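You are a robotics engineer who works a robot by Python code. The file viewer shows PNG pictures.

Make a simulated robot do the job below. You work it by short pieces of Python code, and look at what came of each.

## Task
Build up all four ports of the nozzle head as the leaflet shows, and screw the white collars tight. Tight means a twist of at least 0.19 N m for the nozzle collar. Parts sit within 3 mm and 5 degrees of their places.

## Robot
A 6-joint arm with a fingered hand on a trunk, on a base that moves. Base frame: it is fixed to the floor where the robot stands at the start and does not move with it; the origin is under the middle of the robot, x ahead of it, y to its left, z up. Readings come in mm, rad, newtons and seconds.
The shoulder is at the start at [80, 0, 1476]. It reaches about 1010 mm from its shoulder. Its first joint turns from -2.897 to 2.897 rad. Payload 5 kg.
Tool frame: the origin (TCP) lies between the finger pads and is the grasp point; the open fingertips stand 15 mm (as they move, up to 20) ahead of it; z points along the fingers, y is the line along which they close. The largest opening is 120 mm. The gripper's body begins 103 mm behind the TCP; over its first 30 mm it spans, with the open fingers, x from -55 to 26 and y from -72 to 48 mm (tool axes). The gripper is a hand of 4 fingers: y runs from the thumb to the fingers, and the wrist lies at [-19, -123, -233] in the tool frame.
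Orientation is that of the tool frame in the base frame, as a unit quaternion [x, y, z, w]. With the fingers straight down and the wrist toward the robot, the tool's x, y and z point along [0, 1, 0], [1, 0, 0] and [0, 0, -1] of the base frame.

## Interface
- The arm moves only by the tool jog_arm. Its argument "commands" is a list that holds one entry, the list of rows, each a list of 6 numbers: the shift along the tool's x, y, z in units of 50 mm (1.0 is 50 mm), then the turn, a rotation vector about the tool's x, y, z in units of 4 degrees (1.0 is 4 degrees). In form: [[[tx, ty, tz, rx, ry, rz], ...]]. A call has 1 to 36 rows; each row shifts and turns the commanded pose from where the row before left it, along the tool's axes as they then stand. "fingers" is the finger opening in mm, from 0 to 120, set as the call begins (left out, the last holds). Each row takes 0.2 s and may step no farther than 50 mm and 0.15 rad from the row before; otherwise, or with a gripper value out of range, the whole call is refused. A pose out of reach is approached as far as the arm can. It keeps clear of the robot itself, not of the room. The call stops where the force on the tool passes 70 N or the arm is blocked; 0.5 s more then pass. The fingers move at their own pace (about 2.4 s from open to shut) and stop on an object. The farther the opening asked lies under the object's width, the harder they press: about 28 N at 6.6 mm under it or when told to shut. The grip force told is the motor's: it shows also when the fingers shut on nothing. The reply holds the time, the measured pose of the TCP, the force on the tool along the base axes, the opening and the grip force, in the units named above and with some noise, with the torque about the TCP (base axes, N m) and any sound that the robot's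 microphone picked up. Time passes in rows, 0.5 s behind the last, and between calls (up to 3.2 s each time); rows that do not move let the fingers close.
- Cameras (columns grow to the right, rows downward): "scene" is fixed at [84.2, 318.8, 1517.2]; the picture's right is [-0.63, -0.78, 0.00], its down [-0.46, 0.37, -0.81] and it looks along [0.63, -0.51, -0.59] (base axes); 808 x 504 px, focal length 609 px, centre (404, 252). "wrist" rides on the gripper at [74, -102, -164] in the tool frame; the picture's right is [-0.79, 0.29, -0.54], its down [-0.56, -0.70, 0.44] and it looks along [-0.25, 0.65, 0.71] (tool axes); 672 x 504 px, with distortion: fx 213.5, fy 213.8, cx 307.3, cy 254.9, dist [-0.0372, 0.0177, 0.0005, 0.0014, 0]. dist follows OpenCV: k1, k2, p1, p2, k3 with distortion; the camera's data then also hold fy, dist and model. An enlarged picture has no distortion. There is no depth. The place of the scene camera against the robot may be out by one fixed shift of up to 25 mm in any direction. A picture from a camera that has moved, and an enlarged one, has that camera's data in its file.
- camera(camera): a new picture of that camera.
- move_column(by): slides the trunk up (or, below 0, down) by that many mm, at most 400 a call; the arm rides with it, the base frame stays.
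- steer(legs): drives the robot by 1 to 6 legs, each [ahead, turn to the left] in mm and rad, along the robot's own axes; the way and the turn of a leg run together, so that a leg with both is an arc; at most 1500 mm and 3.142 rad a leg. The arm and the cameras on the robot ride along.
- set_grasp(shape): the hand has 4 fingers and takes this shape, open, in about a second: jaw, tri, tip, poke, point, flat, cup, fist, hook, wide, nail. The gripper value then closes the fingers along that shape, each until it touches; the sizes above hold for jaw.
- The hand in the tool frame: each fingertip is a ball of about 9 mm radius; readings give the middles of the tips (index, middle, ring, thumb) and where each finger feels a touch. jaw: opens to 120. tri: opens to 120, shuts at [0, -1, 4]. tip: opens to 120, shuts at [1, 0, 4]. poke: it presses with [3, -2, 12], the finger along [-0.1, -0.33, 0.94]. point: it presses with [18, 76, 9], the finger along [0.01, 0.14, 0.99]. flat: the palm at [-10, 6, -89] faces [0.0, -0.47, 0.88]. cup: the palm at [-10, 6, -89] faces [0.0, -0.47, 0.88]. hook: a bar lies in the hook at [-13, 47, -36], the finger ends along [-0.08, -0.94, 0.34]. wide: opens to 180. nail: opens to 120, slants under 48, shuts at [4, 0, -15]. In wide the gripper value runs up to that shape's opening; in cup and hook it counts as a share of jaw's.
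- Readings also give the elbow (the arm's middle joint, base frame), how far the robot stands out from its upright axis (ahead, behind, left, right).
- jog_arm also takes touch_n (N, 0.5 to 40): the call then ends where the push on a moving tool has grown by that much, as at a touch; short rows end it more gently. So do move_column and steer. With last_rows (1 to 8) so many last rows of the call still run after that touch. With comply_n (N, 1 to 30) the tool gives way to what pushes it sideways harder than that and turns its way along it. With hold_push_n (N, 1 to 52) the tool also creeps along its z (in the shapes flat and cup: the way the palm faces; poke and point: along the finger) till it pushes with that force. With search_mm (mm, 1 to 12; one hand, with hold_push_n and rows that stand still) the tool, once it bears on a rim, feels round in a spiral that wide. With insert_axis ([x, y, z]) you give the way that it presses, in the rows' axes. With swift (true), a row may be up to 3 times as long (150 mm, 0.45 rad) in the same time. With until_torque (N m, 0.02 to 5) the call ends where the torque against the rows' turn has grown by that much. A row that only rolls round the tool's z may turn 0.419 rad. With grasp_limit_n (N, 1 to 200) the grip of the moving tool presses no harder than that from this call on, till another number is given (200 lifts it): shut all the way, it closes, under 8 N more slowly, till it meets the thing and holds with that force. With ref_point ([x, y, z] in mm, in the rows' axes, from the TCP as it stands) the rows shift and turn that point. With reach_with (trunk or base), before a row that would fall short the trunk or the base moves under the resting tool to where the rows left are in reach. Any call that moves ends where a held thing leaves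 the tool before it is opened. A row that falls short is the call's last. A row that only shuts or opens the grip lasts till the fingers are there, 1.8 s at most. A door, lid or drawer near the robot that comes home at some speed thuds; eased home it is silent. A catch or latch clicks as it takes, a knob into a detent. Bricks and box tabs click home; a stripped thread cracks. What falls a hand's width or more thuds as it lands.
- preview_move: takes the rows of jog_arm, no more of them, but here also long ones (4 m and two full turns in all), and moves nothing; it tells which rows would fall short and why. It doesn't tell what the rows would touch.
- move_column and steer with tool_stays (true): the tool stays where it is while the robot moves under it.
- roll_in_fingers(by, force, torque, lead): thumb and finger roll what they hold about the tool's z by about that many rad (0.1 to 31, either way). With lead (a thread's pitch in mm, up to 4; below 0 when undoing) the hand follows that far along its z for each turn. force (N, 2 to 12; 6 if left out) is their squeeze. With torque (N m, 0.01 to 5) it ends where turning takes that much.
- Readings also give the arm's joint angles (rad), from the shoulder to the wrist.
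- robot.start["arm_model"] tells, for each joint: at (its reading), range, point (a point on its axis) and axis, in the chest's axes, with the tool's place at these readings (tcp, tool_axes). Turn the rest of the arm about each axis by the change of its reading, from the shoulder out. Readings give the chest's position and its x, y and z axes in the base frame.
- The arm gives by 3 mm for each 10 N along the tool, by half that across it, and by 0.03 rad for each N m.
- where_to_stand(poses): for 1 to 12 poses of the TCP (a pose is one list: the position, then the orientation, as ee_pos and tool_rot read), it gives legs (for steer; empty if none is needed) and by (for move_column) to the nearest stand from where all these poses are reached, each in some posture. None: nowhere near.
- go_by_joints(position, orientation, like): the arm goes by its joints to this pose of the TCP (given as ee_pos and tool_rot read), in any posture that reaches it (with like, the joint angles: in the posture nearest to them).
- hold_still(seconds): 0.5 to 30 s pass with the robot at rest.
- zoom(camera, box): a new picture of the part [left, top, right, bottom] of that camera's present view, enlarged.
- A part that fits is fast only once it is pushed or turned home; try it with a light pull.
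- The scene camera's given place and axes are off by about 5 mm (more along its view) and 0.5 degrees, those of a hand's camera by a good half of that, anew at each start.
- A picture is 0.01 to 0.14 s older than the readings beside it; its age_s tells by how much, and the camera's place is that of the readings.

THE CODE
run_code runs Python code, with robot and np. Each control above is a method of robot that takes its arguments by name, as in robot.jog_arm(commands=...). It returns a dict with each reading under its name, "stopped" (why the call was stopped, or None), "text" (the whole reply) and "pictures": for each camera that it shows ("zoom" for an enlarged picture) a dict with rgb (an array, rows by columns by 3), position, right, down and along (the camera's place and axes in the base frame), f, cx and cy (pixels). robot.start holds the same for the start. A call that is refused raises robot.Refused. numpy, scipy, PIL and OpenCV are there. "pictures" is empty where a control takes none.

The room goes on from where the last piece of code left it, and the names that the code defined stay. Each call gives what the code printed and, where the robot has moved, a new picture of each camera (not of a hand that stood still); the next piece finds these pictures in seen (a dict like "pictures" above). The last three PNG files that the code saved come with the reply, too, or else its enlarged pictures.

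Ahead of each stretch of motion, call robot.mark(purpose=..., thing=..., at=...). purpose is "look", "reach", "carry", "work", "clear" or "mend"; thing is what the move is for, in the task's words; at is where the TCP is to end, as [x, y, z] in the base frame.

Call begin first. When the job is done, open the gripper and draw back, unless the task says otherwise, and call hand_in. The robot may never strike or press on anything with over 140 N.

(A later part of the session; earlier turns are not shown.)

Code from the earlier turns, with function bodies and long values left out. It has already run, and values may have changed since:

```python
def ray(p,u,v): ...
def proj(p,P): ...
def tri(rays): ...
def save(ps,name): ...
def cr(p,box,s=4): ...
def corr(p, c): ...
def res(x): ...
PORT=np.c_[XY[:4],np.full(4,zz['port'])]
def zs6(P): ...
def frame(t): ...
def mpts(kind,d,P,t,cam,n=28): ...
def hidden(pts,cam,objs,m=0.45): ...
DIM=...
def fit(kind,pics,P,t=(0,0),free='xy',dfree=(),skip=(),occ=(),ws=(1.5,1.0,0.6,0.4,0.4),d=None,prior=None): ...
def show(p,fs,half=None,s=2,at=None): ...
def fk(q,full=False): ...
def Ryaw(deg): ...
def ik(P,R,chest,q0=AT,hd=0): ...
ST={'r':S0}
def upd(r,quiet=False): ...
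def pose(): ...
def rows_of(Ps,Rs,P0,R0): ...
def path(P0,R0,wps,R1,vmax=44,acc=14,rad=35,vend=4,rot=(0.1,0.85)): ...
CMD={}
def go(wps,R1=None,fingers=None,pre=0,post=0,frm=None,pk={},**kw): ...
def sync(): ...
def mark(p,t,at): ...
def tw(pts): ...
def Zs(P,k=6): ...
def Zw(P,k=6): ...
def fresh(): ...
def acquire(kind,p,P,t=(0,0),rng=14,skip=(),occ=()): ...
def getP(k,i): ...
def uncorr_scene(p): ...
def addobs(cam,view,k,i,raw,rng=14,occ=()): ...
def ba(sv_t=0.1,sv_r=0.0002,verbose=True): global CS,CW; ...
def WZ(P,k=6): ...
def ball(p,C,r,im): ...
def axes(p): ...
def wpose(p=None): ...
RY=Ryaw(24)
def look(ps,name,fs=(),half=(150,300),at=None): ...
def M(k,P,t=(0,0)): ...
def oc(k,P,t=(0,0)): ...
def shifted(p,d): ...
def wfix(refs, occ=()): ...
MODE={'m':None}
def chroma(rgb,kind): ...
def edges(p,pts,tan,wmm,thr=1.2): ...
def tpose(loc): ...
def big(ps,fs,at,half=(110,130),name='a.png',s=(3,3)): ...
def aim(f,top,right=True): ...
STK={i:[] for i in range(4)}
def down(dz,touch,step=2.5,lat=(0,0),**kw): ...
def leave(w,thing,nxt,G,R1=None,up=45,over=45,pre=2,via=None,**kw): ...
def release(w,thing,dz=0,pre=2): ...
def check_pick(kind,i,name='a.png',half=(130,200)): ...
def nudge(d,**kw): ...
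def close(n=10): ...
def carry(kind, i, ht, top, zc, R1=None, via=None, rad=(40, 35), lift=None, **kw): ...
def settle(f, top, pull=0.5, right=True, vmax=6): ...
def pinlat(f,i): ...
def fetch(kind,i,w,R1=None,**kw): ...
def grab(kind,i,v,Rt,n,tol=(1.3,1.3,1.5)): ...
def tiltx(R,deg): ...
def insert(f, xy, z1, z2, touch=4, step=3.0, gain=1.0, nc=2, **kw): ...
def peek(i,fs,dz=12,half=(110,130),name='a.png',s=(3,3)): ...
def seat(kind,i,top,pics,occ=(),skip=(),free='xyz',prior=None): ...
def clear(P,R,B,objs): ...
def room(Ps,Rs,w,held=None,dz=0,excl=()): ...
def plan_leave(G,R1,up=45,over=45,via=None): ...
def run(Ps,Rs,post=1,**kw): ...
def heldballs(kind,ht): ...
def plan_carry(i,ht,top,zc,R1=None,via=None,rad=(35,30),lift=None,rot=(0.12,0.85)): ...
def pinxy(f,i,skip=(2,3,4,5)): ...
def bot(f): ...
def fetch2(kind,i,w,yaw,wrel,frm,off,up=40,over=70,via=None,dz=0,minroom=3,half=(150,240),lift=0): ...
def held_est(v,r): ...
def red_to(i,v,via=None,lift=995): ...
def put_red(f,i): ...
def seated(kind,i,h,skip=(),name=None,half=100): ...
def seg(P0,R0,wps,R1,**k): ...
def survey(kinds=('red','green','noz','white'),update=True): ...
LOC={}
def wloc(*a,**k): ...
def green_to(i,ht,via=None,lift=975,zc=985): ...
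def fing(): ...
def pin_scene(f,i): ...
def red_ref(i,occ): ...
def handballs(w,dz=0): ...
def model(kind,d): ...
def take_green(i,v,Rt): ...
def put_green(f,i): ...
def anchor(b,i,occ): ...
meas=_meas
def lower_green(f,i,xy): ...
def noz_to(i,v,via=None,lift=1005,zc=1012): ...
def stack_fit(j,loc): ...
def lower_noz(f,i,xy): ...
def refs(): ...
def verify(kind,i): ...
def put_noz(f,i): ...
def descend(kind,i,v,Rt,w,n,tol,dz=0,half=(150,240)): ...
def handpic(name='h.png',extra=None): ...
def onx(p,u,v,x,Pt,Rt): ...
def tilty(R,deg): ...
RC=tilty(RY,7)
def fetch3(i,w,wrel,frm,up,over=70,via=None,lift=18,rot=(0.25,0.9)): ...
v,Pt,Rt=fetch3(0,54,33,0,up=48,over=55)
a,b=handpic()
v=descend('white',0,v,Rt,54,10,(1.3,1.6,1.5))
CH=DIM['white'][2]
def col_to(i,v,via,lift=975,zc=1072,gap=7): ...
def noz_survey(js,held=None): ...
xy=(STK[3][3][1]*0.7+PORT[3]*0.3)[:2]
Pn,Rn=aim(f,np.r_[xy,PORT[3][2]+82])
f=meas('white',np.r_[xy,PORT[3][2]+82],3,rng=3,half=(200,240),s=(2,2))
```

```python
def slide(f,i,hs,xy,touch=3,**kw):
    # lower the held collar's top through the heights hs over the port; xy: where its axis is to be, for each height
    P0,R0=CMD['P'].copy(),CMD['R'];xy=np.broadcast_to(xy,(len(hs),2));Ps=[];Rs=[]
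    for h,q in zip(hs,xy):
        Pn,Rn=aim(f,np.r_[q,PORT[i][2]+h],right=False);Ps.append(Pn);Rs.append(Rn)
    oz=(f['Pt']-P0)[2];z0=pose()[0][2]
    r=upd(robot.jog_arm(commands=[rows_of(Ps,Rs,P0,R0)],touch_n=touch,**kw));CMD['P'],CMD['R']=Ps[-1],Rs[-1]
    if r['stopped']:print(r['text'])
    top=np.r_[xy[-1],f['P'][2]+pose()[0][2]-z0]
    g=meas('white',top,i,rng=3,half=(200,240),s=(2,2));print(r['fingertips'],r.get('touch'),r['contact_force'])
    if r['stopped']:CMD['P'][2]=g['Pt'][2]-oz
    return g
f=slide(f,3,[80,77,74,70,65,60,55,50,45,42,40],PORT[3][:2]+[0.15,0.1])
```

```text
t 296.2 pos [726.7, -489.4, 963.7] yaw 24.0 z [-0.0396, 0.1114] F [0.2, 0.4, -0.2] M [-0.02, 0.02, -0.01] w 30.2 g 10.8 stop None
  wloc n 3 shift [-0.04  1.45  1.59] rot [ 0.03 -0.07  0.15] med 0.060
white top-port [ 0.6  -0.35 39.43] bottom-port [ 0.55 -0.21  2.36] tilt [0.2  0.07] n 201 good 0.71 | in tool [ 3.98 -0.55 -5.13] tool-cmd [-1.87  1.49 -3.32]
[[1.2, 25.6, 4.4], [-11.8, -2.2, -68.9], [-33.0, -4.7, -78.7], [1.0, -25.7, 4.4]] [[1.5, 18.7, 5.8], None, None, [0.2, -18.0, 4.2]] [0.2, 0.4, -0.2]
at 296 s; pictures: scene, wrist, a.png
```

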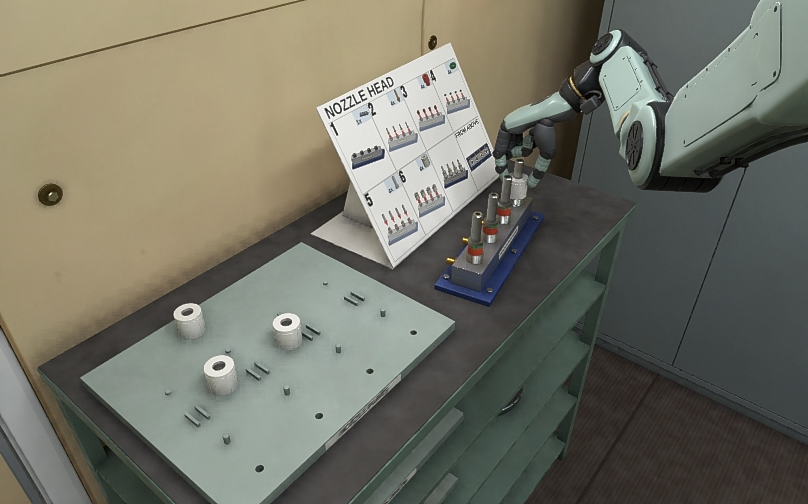

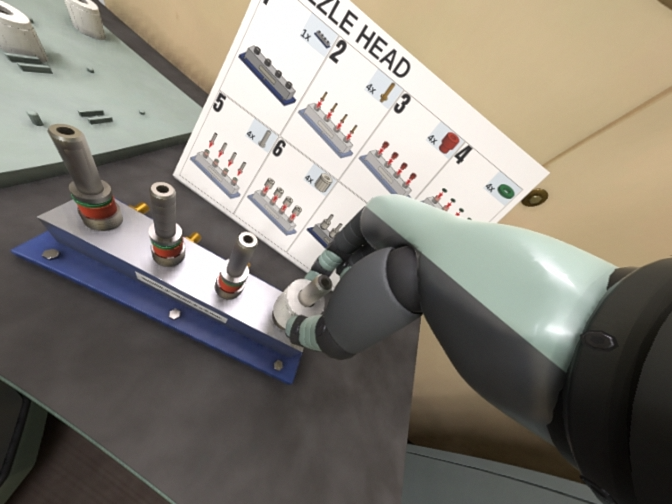

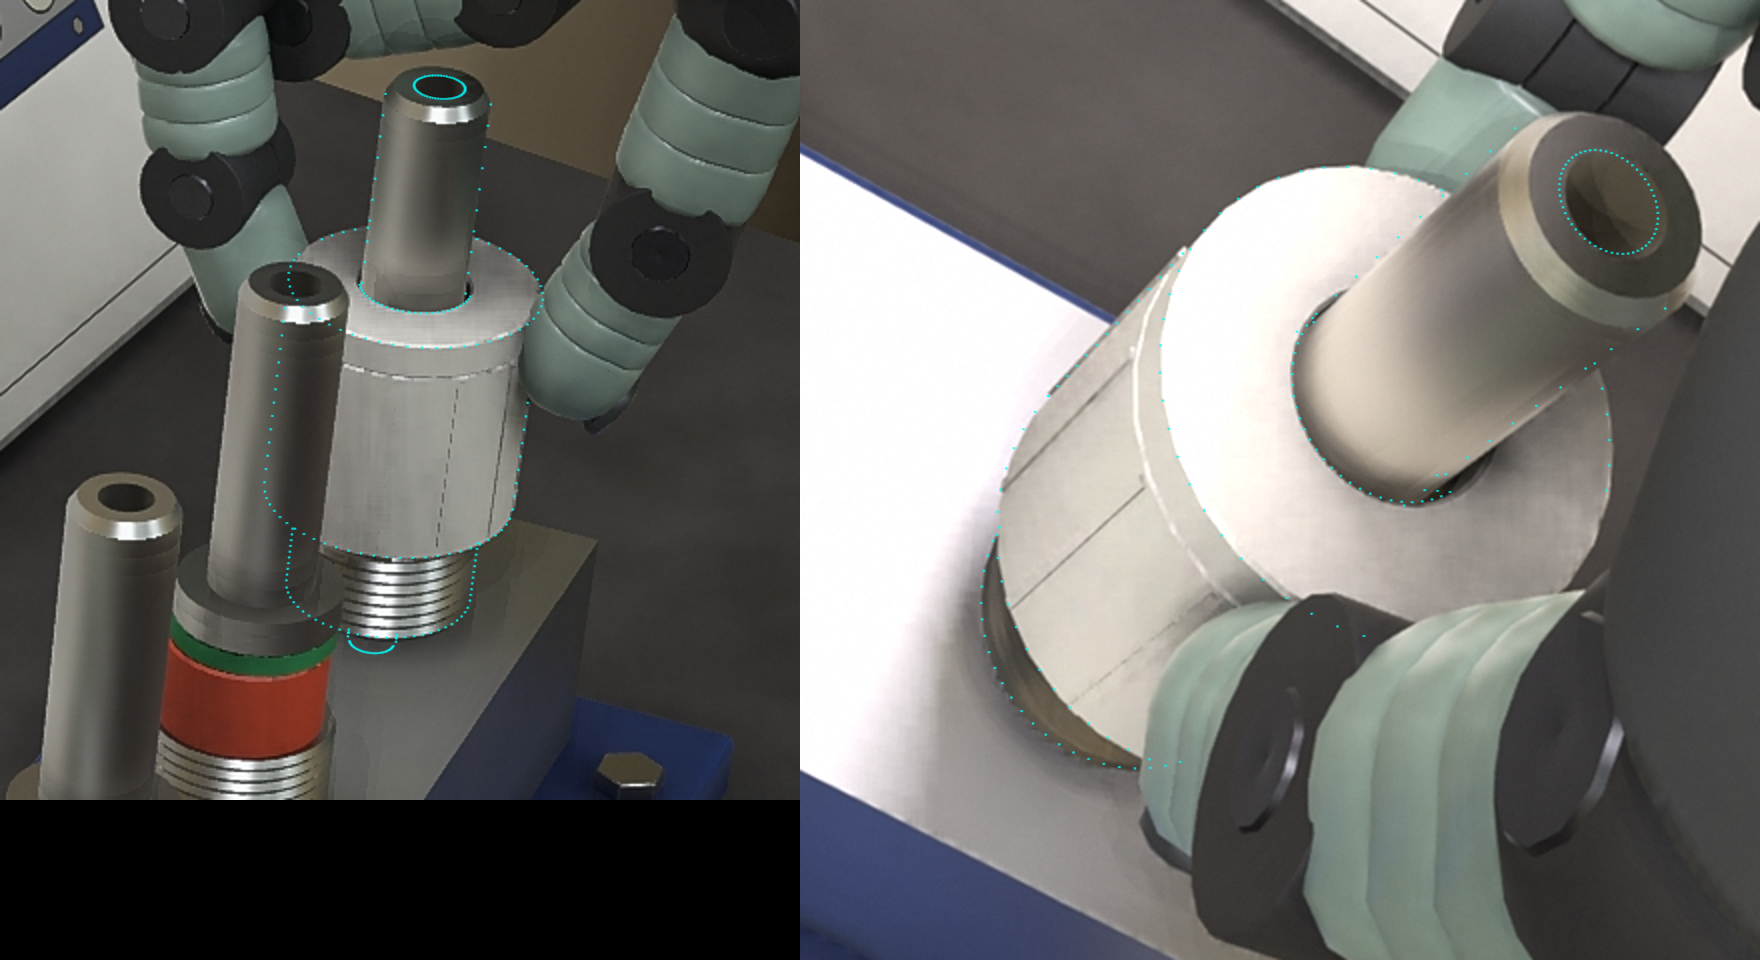

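```python
def meas(kind,top,i,t=(0,0),rng=3.5,name='a.png',at=None,half=(110,130),s=(3,3),free='xyzab',skip=()):
    fresh();oo=[oc('port',PORT[i])]+[oc(*e) for e in STK[i] if e[0]!=kind]+[oc(*e) for j in range(4) if j!=i for e in STK[j][3:]]
    rf=[r_ for r_ in refs() if not(r_[0]=='port' and any(len(STK[j])>=5 and np.allclose(r_[1],PORT[j]) for j in range(4)))]
    rf+=[STK[j][3] for j in range(4) if j!=i]+[STK[j][4] for j in range(4) if j!=i and len(STK[j])>=5]
    loc=wloc(rf,[oc(kind,top,t)]+[oc(*e) for j in range(4) for e in STK[j]]);Pt,Rt=tpose(loc)
    L=-min(a_[2] for a_ in model(kind,DIM[kind])[0]);C=np.array(top)+[0,0,-L/2-3] if at is None else at
    a,b=Zs(C),corr(Zw(C),loc[0]);oo=oo+fing();MODE['m']=kind
    try:
        best=None
        cands=[np.array(top,float)]
        p1,p2=acquire(kind,a,top,t,rng=rng,occ=oo,skip=skip),acquire(kind,b,top,t,rng=rng,occ=oo,skip=skip)
        cands+=[tri([ray(a,*proj(a,p1)),ray(b,*proj(b,p2))])[0],p1,p2]
        for c in cands:
            f=fit(kind,[a,b],c,t,free=free,occ=oo,skip=skip,ws=(1.6,1.2,0.8,0.5,0.35,0.3))
            if best is None or f['n']*f['good']>best['n']*best['good']:best=f
    finally:MODE['m']=None
    f=best;Rf=frame(f['t']);f['Pt'],f['Rt'],f['pics']=Pt,Rt,(a,b)
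    print(kind,'top-port',f['P']-PORT[i],'bottom-port',f['P']+Rf@[0,0,-L]-PORT[i],'tilt',np.degrees(f['t']),'n',f['n'],'good %.2f'%f['good'],'| in tool',Rt.T@(f['P']-Pt),'tool-cmd',Pt-CMD['P'])
    big([a,b],[f,M('port',PORT[i])]+[M(*e) for e in STK[i][3:4]],C,half=half,name=name,s=s)
    return f
f=meas('white',f['P'],3,rng=2,half=(200,240),s=(2,2))
```

```text
  wloc n 6 shift [-0.09  1.83  1.08] rot [ 0.05 -0.01  0.03] med 0.073
white top-port [ 0.43 -0.19 39.58] bottom-port [ 0.49 -0.16  2.51] tilt [ 0.05 -0.09] n 185 good 0.82 | in tool [ 4.08 -0.88 -5.64] tool-cmd [-1.7   1.74 -3.68]
at 296 s; pictures: a.png
```

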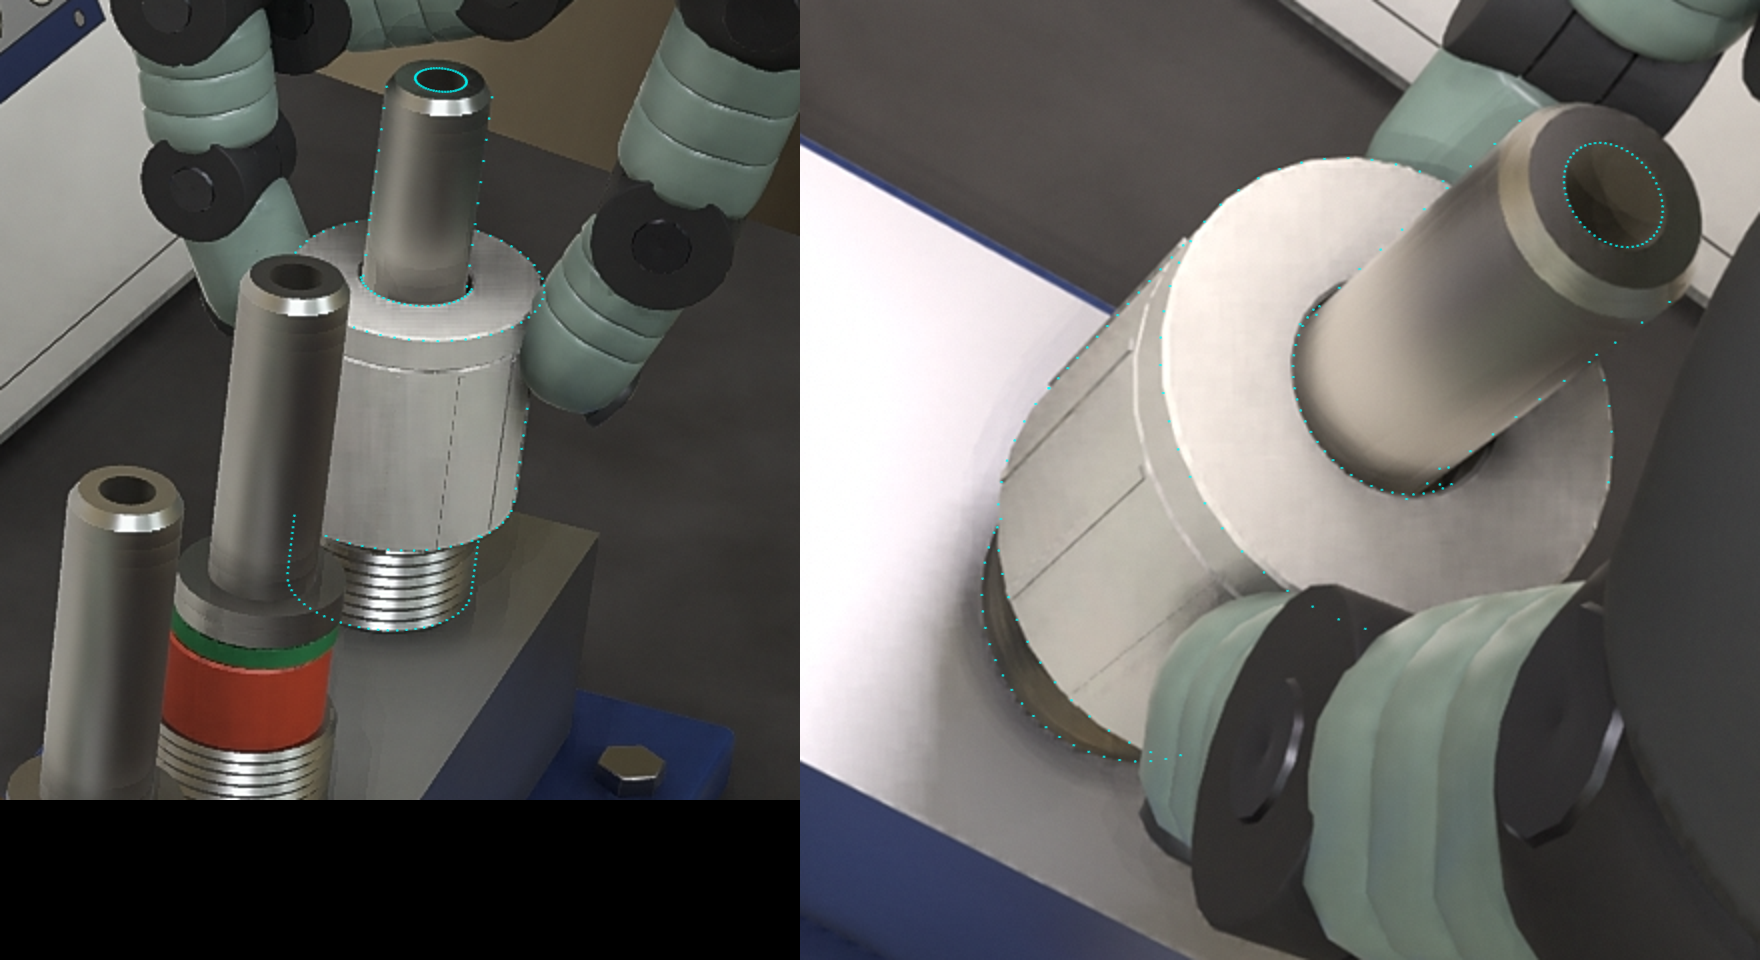

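```python
f=slide(f,3,np.arange(38.4,26,-1.2),PORT[3][:2]+[0.1,0.0],touch=3)
```

```text
t 297.7 pos [726.8, -489.0, 960.7] yaw 24.0 z [-0.0396, 0.1114] F [1.3, -0.4, 0.5] M [0.04, 0.0, -0.03] w 29.7 g 10.1 stop stopped in row 5: the force on the tool changed by as much as was asked; the commanded pose now lies on the row's line, as far along as the tool got
clock: 297.7
ee_pos: [726.8, -489.0, 960.7]
tool_rot: [0.543, 0.837, 0.036, -0.047]
contact_force: [1.3, -0.4, 0.5]
moment: [0.04, 0.0, -0.03]
width: 29.7
gripper_force: 10.1
shape: tip
fingertips: [[1.2, 25.6, 4.4], [-11.8, -2.2, -68.9], [-33.0, -4.7, -78.7], [1.0, -25.7, 4.4]]
touch: [[1.5, 18.6, 5.4], -, -, [-0.1, -17.6, 3.9]]
joint angles: [0.82, 0.733, 0.0, 0.918, 0.646, -1.491, -1.143]
elbow: [385.9, -344.9, 1200.0]
joints allow a turn about the tool's z of: [2.618, -0.349]
trunk travel left (down, up): [-755.0, 85.0]
robot x, y, heading: [88.1, -140.0, 0.061]
stands out: [682.0, 296.0, 338.0, 534.0]
chest position: [86.8, -142.4, 1475.0]
chest axes: [[0.9983, 0.0578, 0.0], [-0.0578, 0.9983, 0.0002], [0.0, -0.0002, 1.0]]
stopped in row 5: the force on the tool changed by as much as was asked; the commanded pose now lies on the row's line, as far along as the tool got
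  wloc n 6 shift [-0.9   1.33  0.49] rot [0.03 0.   0.02] med 0.068
white top-port [-0.18  0.01 36.35] bottom-port [-0.19  0.05 -0.72] tilt [0.06 0.01] n 183 good 0.80 | in tool [ 3.92 -0.86 -5.66] tool-cmd [-2.06  1.89  6.27]
[[1.2, 25.6, 4.4], [-11.8, -2.2, -68.9], [-33.0, -4.7, -78.7], [1.0, -25.7, 4.4]] [[1.5, 18.6, 5.4], None, None, [-0.1, -17.6, 3.9]] [1.3, -0.4, 0.5]
at 298 s; pictures: scene, wrist, a.png
```

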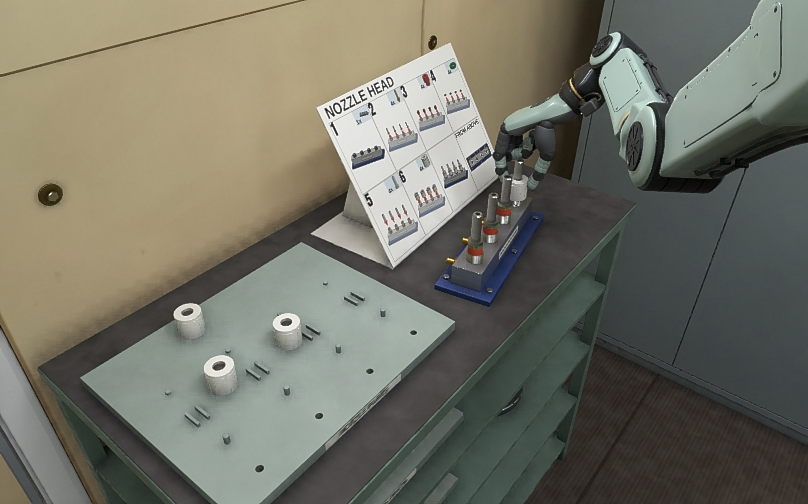

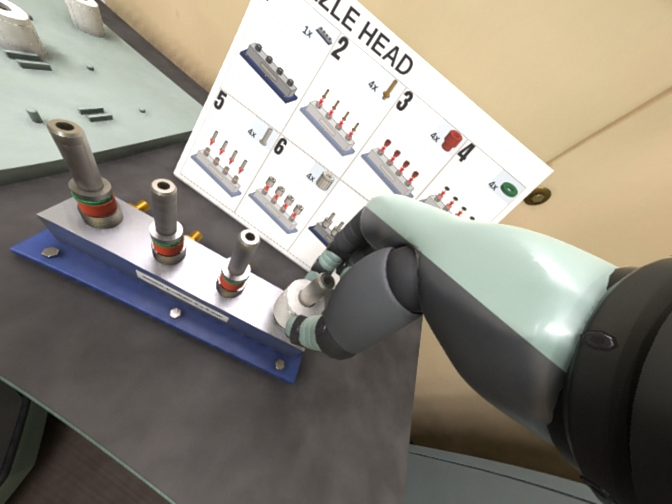

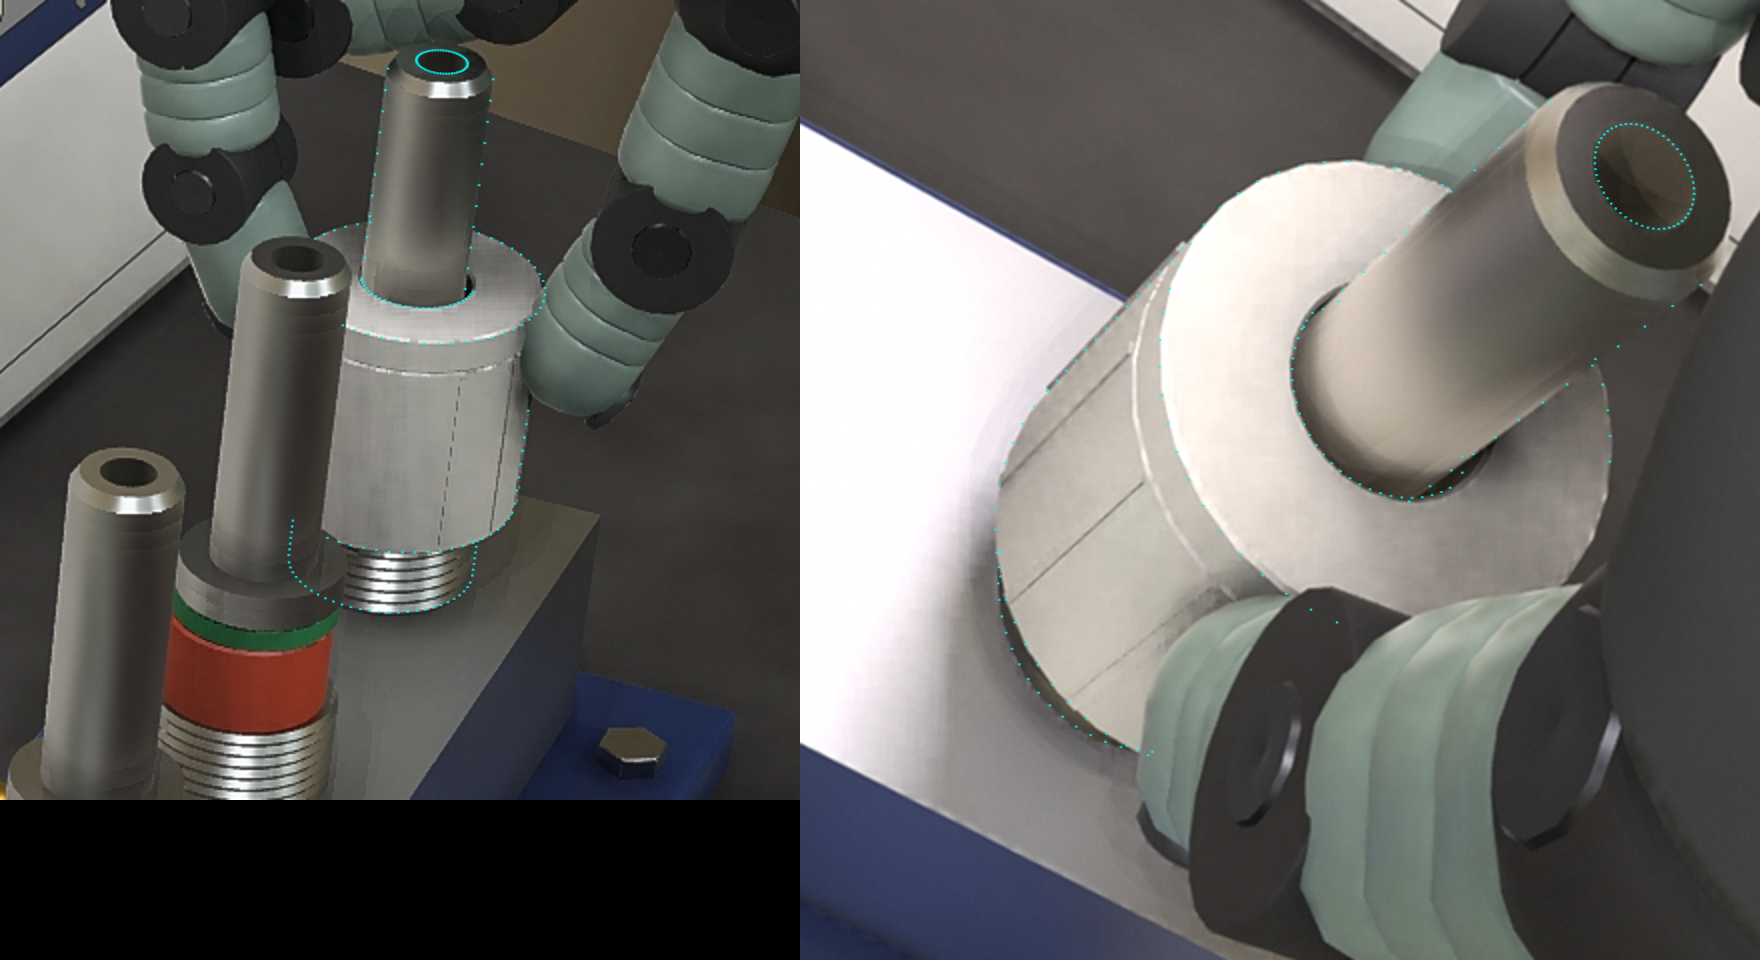

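```python
def roll(i,by,force,torque,lead,f):
    z0=pose()[0].copy();mark('work','white collar',z0+[0,0,-lead*by/6.283])
    r=upd(robot.roll_in_fingers(by=by,force=force,torque=torque,lead=lead));print(r['text'])
    d=pose()[0]-z0;print('tool moved',d)
    g=meas('white',np.r_[PORT[i][:2],f['P'][2]+d[2]],i,rng=3,half=(200,240),s=(2,2));print('collar moved',g['P']-f['P'],'tool moved (seen)',g['Pt']-f['Pt'])
    return g
f0=f
f=roll(3,3.14,6,0.22,2.0,f)
```

```text
t 310.4 pos [727.5, -485.3, 959.7] yaw 24.0 z [-0.0407, 0.1098] F [-0.4, 0.2, 0.7] M [-0.03, 0.04, -0.01] w 33.7 g 0.0 stop None
clock: 310.4
ee_pos: [727.5, -485.3, 959.7]
tool_rot: [0.543, 0.837, 0.035, -0.047]
contact_force: [-0.4, 0.2, 0.7]
moment: [-0.03, 0.04, -0.01]
width: 33.7
gripper_force: 0.0
shape: tip
fingertips: [[11.1, 27.2, 5.2], [-12.1, -3.5, -60.1], [-33.7, -5.4, -70.0], [-11.4, -27.3, 3.9]]
joint angles: [0.819, 0.731, 0.0, 0.918, 0.646, -1.489, -1.143]
elbow: [384.4, -348.4, 1199.2]
trunk travel left (down, up): [-755.0, 85.0]
robot x, y, heading: [88.0, -140.0, 0.061]
stands out: [682.0, 296.0, 338.0, 533.0]
chest position: [87.0, -142.3, 1475.0]
chest axes: [[0.9983, 0.0577, -0.0001], [-0.0577, 0.9983, 0.0002], [0.0001, -0.0002, 1.0]]
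fingers rolled: 3.142
strokes: 6
tool moved [ 0.7  3.7 -1. ]
  wloc n 6 shift [-0.67  1.88  0.1 ] rot [ 0.02 -0.01 -0.01] med 0.086
white top-port [-0.14  0.05 34.93] bottom-port [-0.18  0.07 -2.14] tilt [0.03 0.05] n 212 good 0.90 | in tool [ 3.22 -1.19 -5.77] tool-cmd [-2.01  2.7  -5.12]
collar moved [ 0.03  0.03 -1.42] tool moved (seen) [ 0.05  0.81 -1.44]
at 311 s; pictures: scene, wrist, a.png
```

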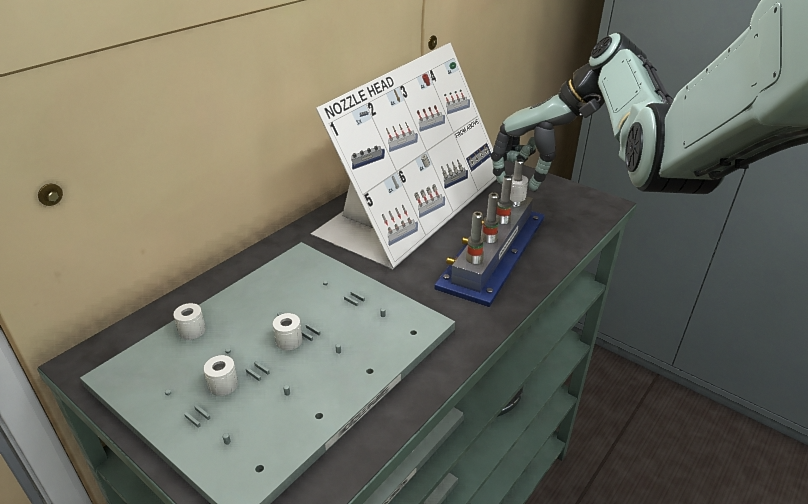

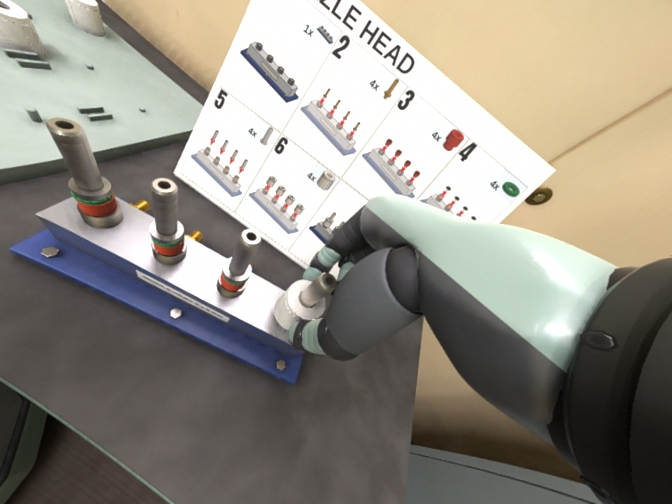

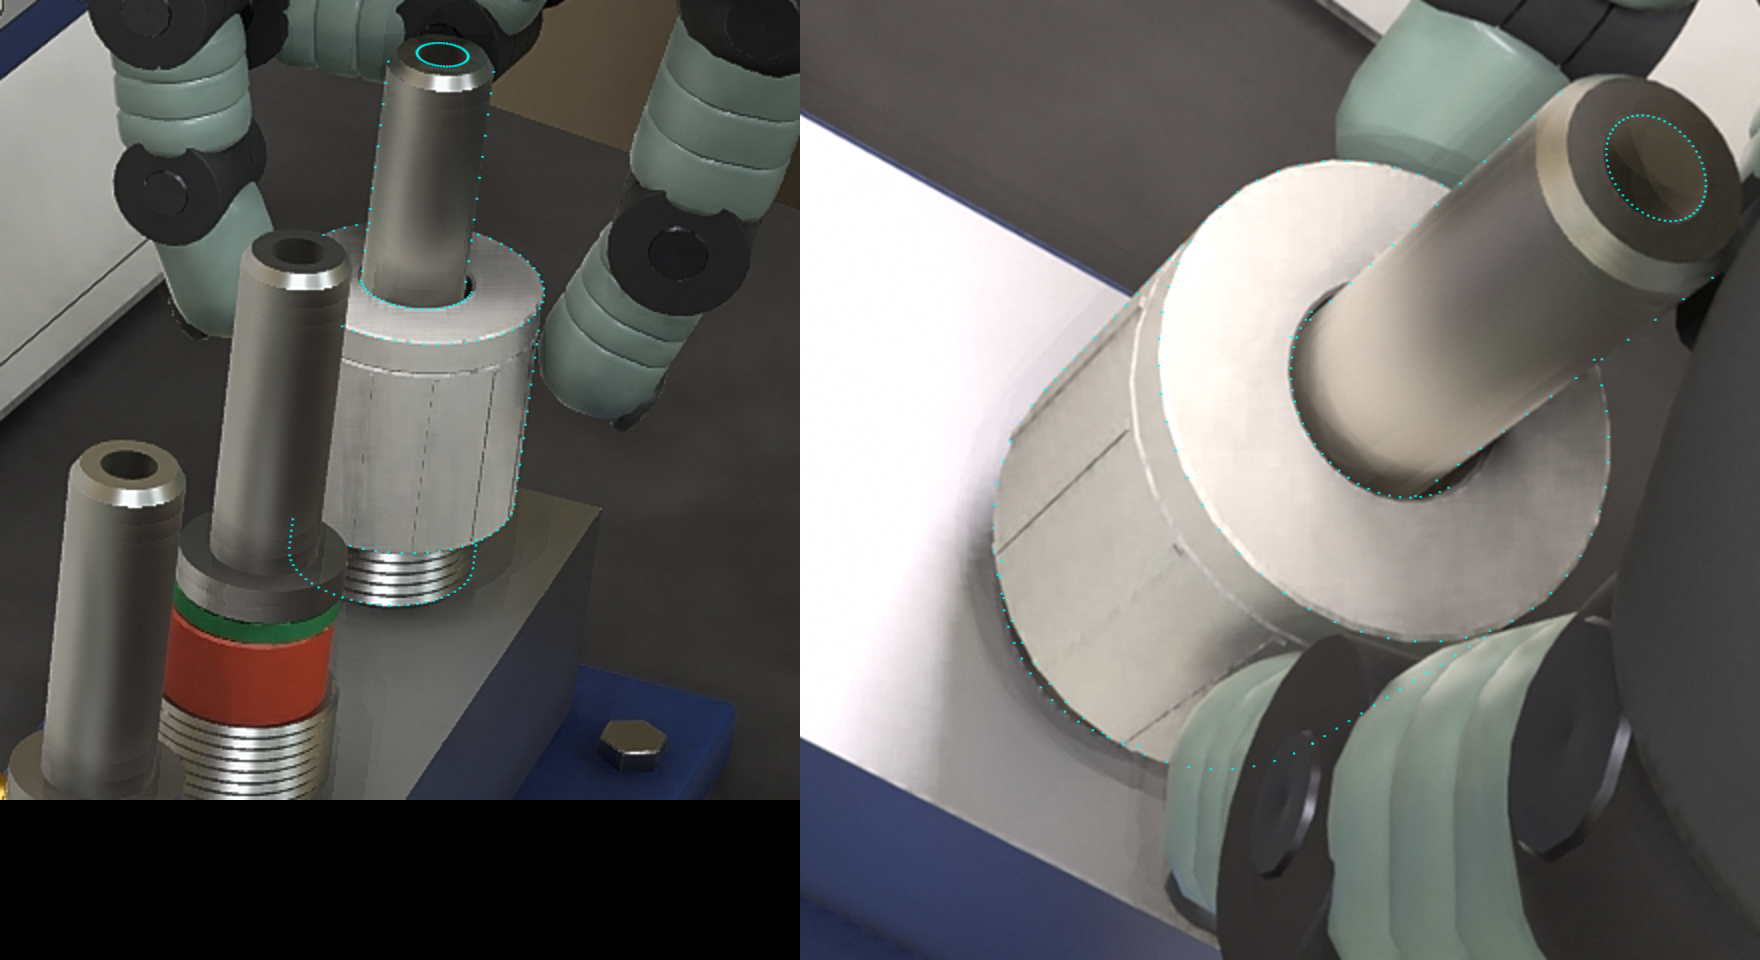

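```python
f=roll(3,6.28,6,0.22,2.6,f)
```

```text
t 333.7 pos [727.4, -486.7, 957.6] yaw 24.0 z [-0.0407, 0.1098] F [-0.6, -0.1, 0.5] M [0.01, -0.03, 0.0] w 38.7 g 0.1 stop None
clock: 333.7
ee_pos: [727.4, -486.7, 957.6]
tool_rot: [0.543, 0.837, 0.035, -0.047]
contact_force: [-0.6, -0.1, 0.5]
mean force: [0.62, 0.04, 0.06]
moment: [0.01, -0.03, 0.0]
width: 38.7
gripper_force: 0.1
shape: tip
fingertips: [[9.9, 29.3, 5.5], [-10.9, -3.2, -60.2], [-33.0, -6.6, -69.1], [-9.7, -28.7, 4.0]]
joint angles: [0.82, 0.73, 0.0, 0.918, 0.646, -1.487, -1.145]
elbow: [384.4, -348.4, 1199.2]
trunk travel left (down, up): [-755.0, 85.0]
robot x, y, heading: [88.0, -140.0, 0.061]
stands out: [681.0, 296.0, 338.0, 533.0]
chest position: [87.0, -142.2, 1475.0]
chest axes: [[0.9983, 0.0576, -0.0001], [-0.0576, 0.9983, 0.0001], [0.0001, -0.0001, 1.0]]
fingers rolled: 6.231
strokes: 10
tool moved [-0.1 -1.4 -2.1]
  wloc n 6 shift [-0.15  2.07  1.09] rot [0.11 0.16 0.  ] med 0.100
white top-port [-0.27  0.07 32.1 ] bottom-port [-0.26  0.13 -4.97] tilt [ 0.09 -0.01] n 218 good 0.83 | in tool [ 2.69 -0.94 -4.04] tool-cmd [-2.51  2.92 -6.18]
collar moved [-0.12  0.03 -2.83] tool moved (seen) [-0.5   0.22 -1.05]
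at 334 s; pictures: scene, wrist, a.png
```

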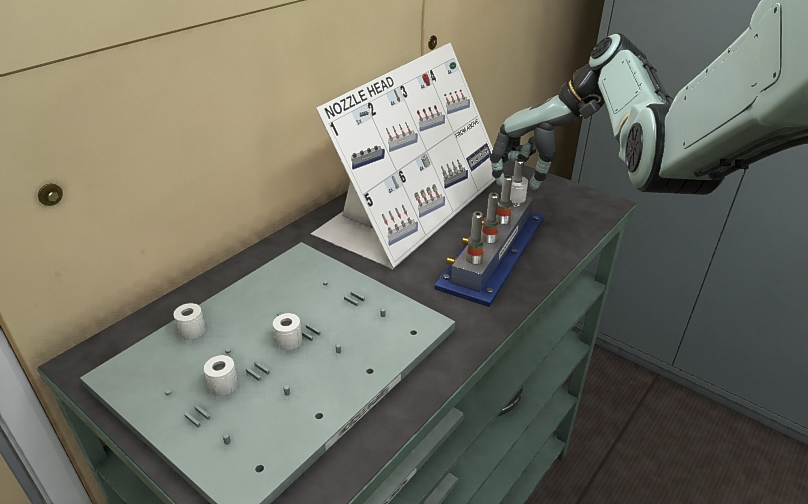

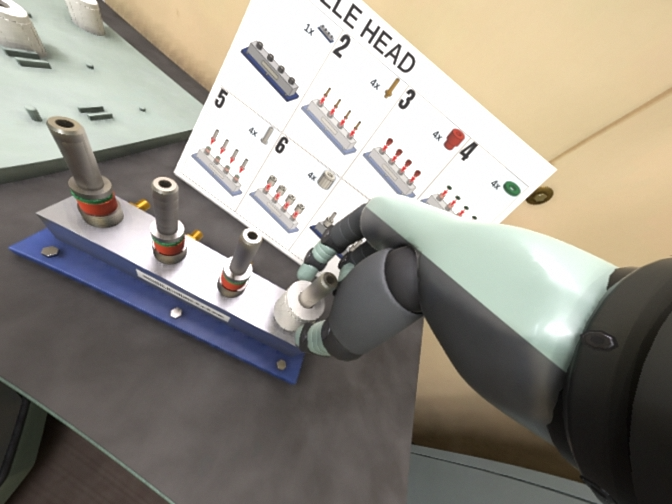

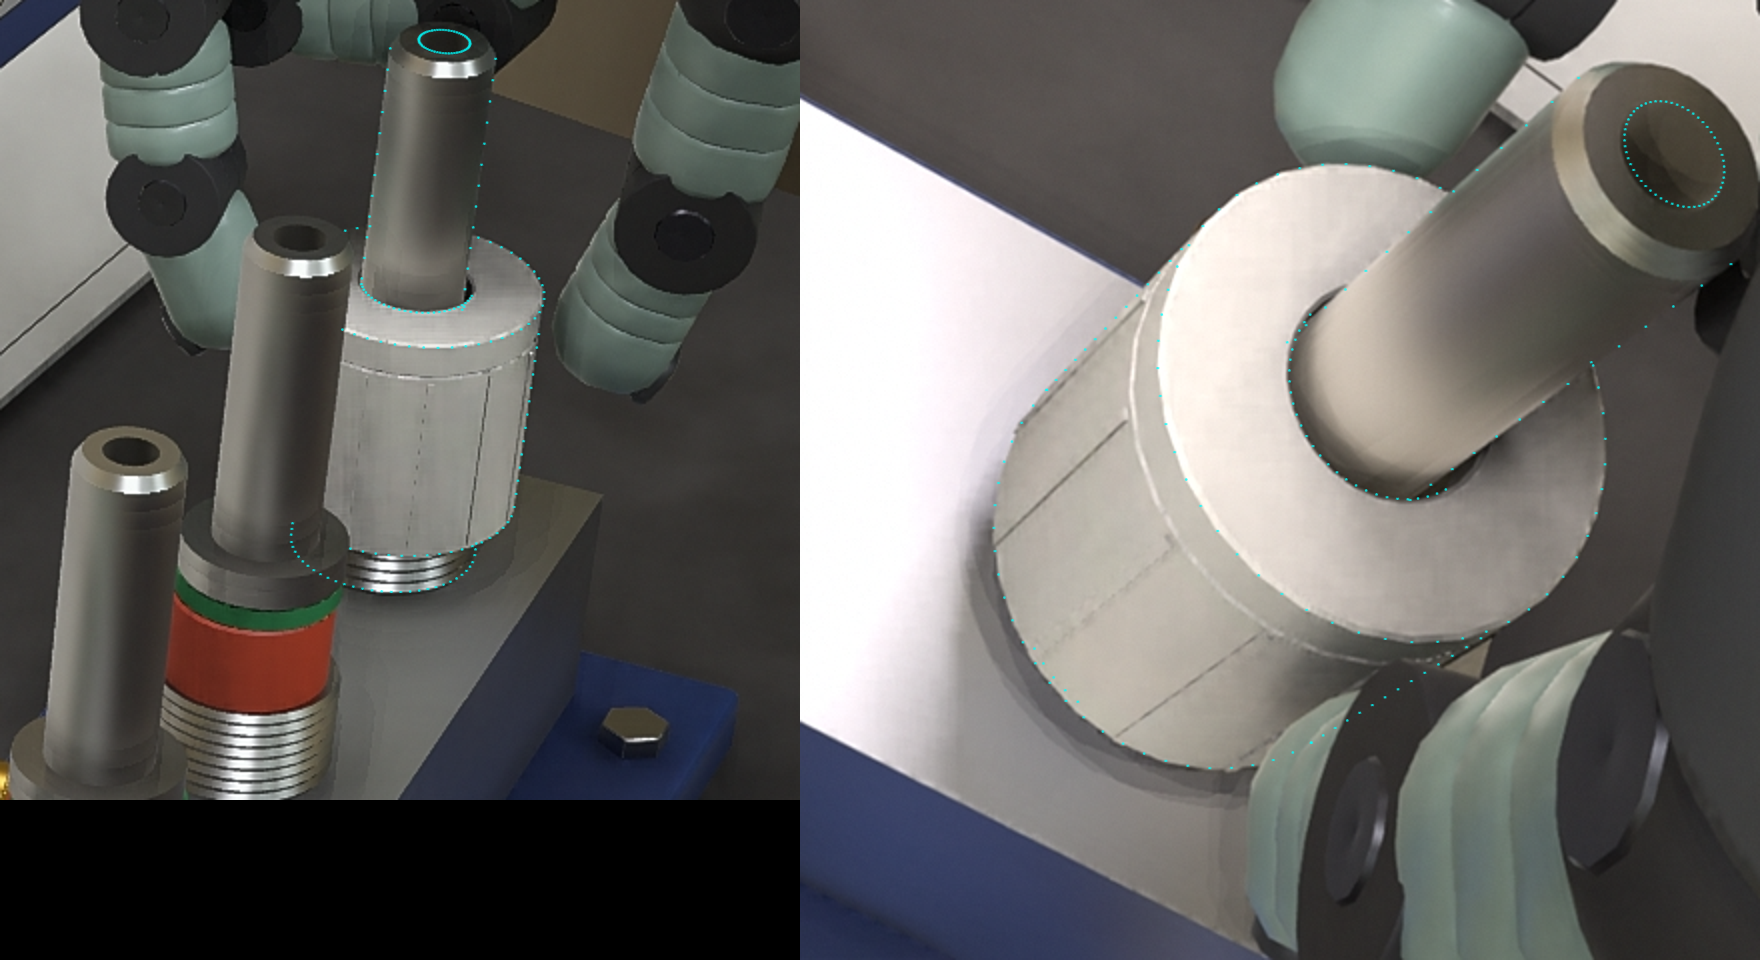

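```python
f=roll(3,13,10,0.25,3.2,f)
```

```text
t 371.8 pos [727.6, -485.4, 955.9] yaw -18.6 z [-0.0326, 0.1141] F [-0.2, -0.7, 0.2] M [-0.01, 0.02, 0.03] w 46.3 g 0.1 stop the twist at the wrist rose to the torque asked for
clock: 371.8
ee_pos: [727.6, -485.4, 955.9]
tool_rot: [0.812, 0.581, 0.02, -0.056]
contact_force: [-0.2, -0.7, 0.2]
mean force: [-0.18, 0.19, 0.07]
moment: [-0.01, 0.02, 0.03]
width: 46.3
gripper_force: 0.1
shape: tip
fingertips: [[0.0, 32.2, 4.8], [-10.9, -4.5, -55.6], [-32.5, -8.7, -65.5], [0.2, -32.9, 3.3]]
joint angles: [0.728, 0.51, 0.0, 1.332, 0.271, -1.321, -0.307]
elbow: [349.8, -281.9, 1137.6]
trunk travel left (down, up): [-755.0, 85.0]
robot x, y, heading: [88.1, -140.0, 0.061]
stands out: [683.0, 296.0, 338.0, 459.0]
chest position: [86.9, -142.2, 1475.0]
chest axes: [[0.9983, 0.0578, -0.0001], [-0.0578, 0.9983, 0.0001], [0.0001, -0.0001, 1.0]]
fingers rolled: 5.864
strokes: 11
stopped: the twist at the wrist rose to the torque asked for
tool moved [ 0.2  1.3 -1.7]
  wloc n 4 shift [-0.17  1.45  0.32] rot [-0.04  0.14  0.07] med 0.072
white top-port [-0.13  0.04 30.39] bottom-port [-0.13 -0.02 -6.68] tilt [-0.09 -0.  ] n 162 good 0.87 | in tool [ 0.54 -3.79 -4.82] tool-cmd [-0.91  3.3  -8.66]
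collar moved [ 0.14 -0.04 -1.71] tool moved (seen) [ 1.6   0.38 -2.48]
at 372 s; pictures: scene, wrist, a.png
```

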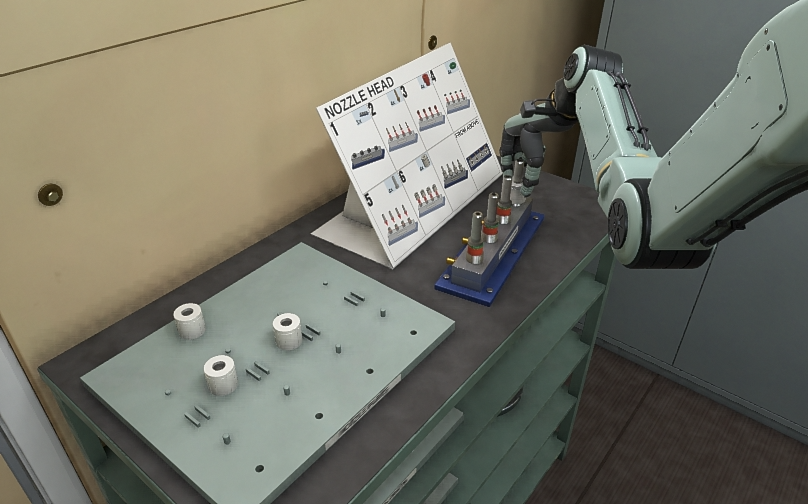

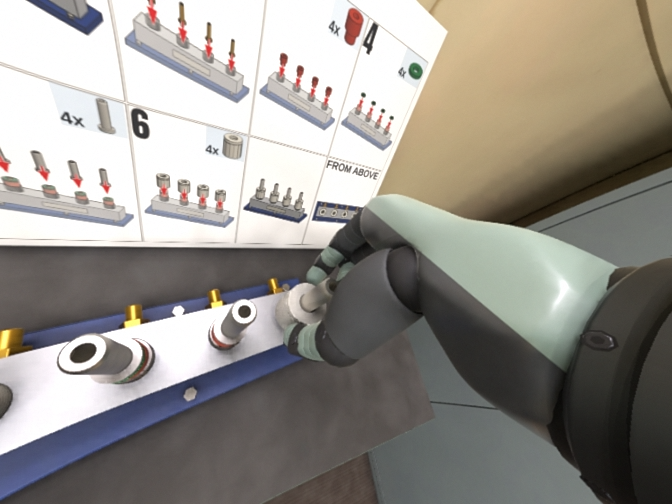

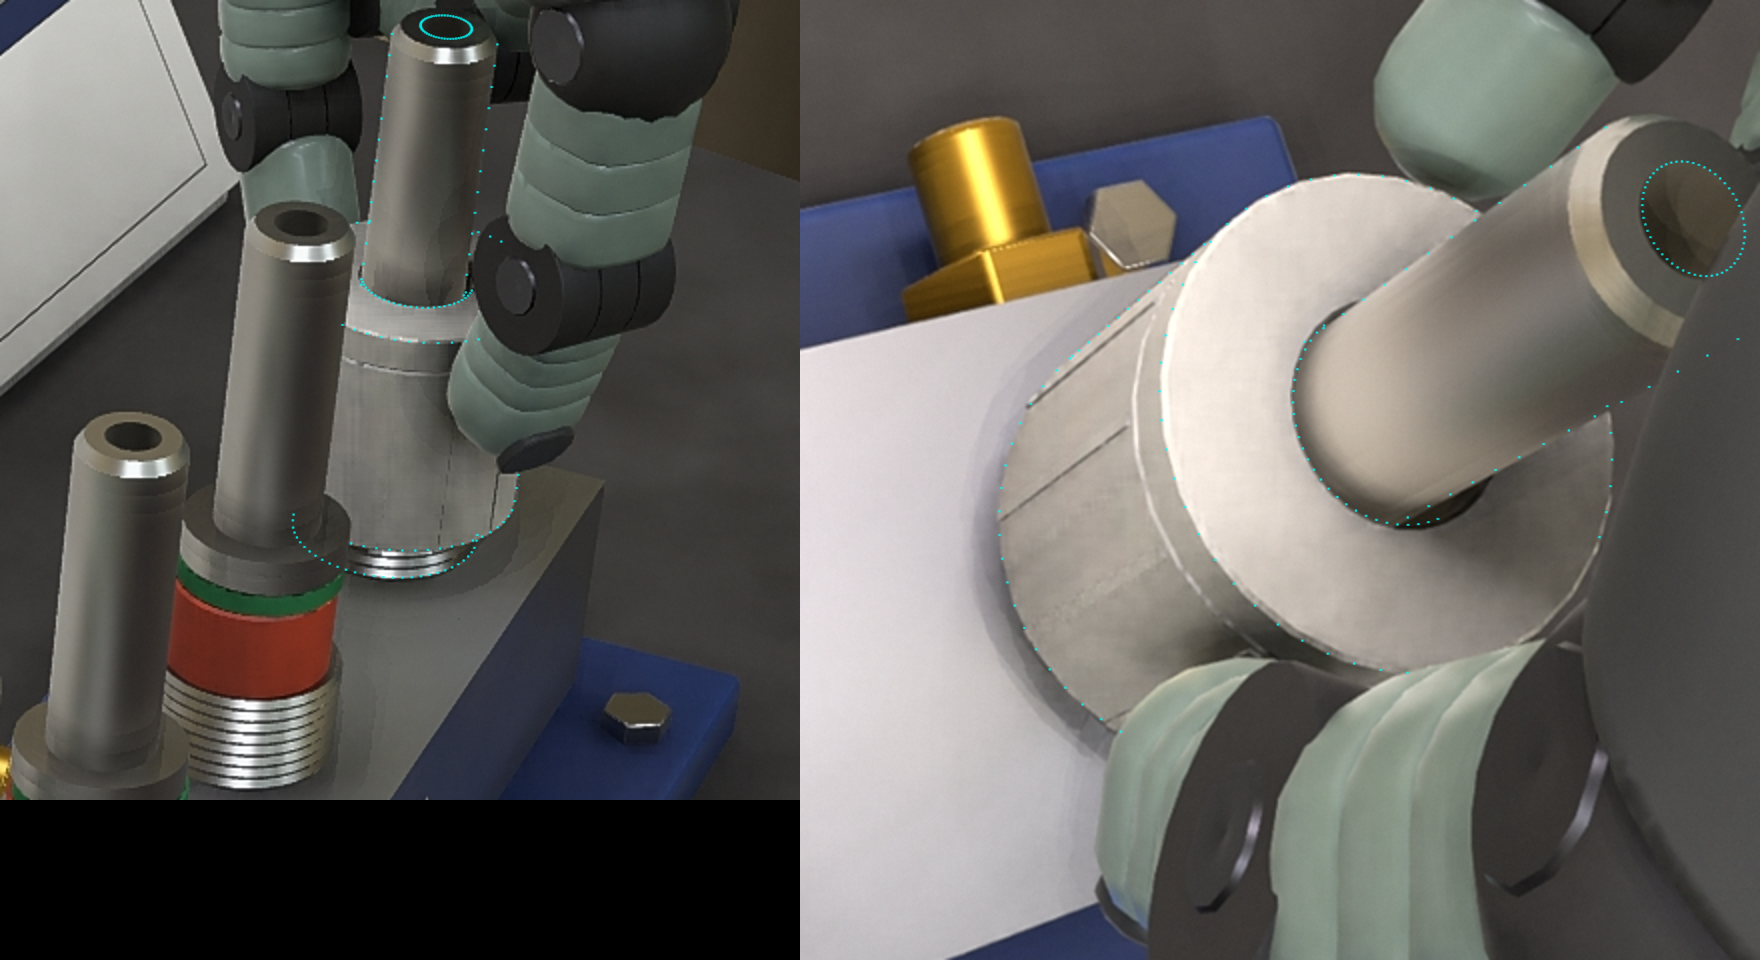

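```python
for nm,(u,v_),xs in [('mid PIP',(293,210),(-5,-3.5)),('ring PIP',(372,143),(-27,-25)),('ring DIP',(476,192),(-25,-23)),('idx PIP',(199,208),(13,15)),('th IP',(549,391),(10,12)),('th MP',(562,260),(13,15))]:
    print(nm,[onx(a,u,v_,x,Pt,Rt).round(1) for x in xs])
ms=[]
for k in range(12):
    r=robot.camera(camera='wrist');ms.append(r.get('moment'))
print(r.keys(),ms)
save([a],'h.png')
```

```text
mid PIP [array([ -5. ,  34.4, -37.6]), array([ -3.5,  33.4, -38.7])]
ring PIP [array([-27. ,  25.7, -48.4]), array([-25. ,  24.4, -49.8])]
ring DIP [array([-25. ,  -5.5, -45.6]), array([-23. ,  -6.6, -47. ])]
idx PIP [array([ 13. ,  49.5, -42.6]), array([ 15. ,  48.1, -44.2])]
th IP [array([ 10. , -46.9, -22.7]), array([ 12. , -48. , -24.3])]
th MP [array([ 13. , -50.7, -62.4]), array([ 15. , -51.8, -63.9])]
dict_keys(['stopped', 'text', 'taken', 'pictures']) [None, None, None, None, None, None, None, None, None, None, None, None]
at 372 s; pictures: h.png
```

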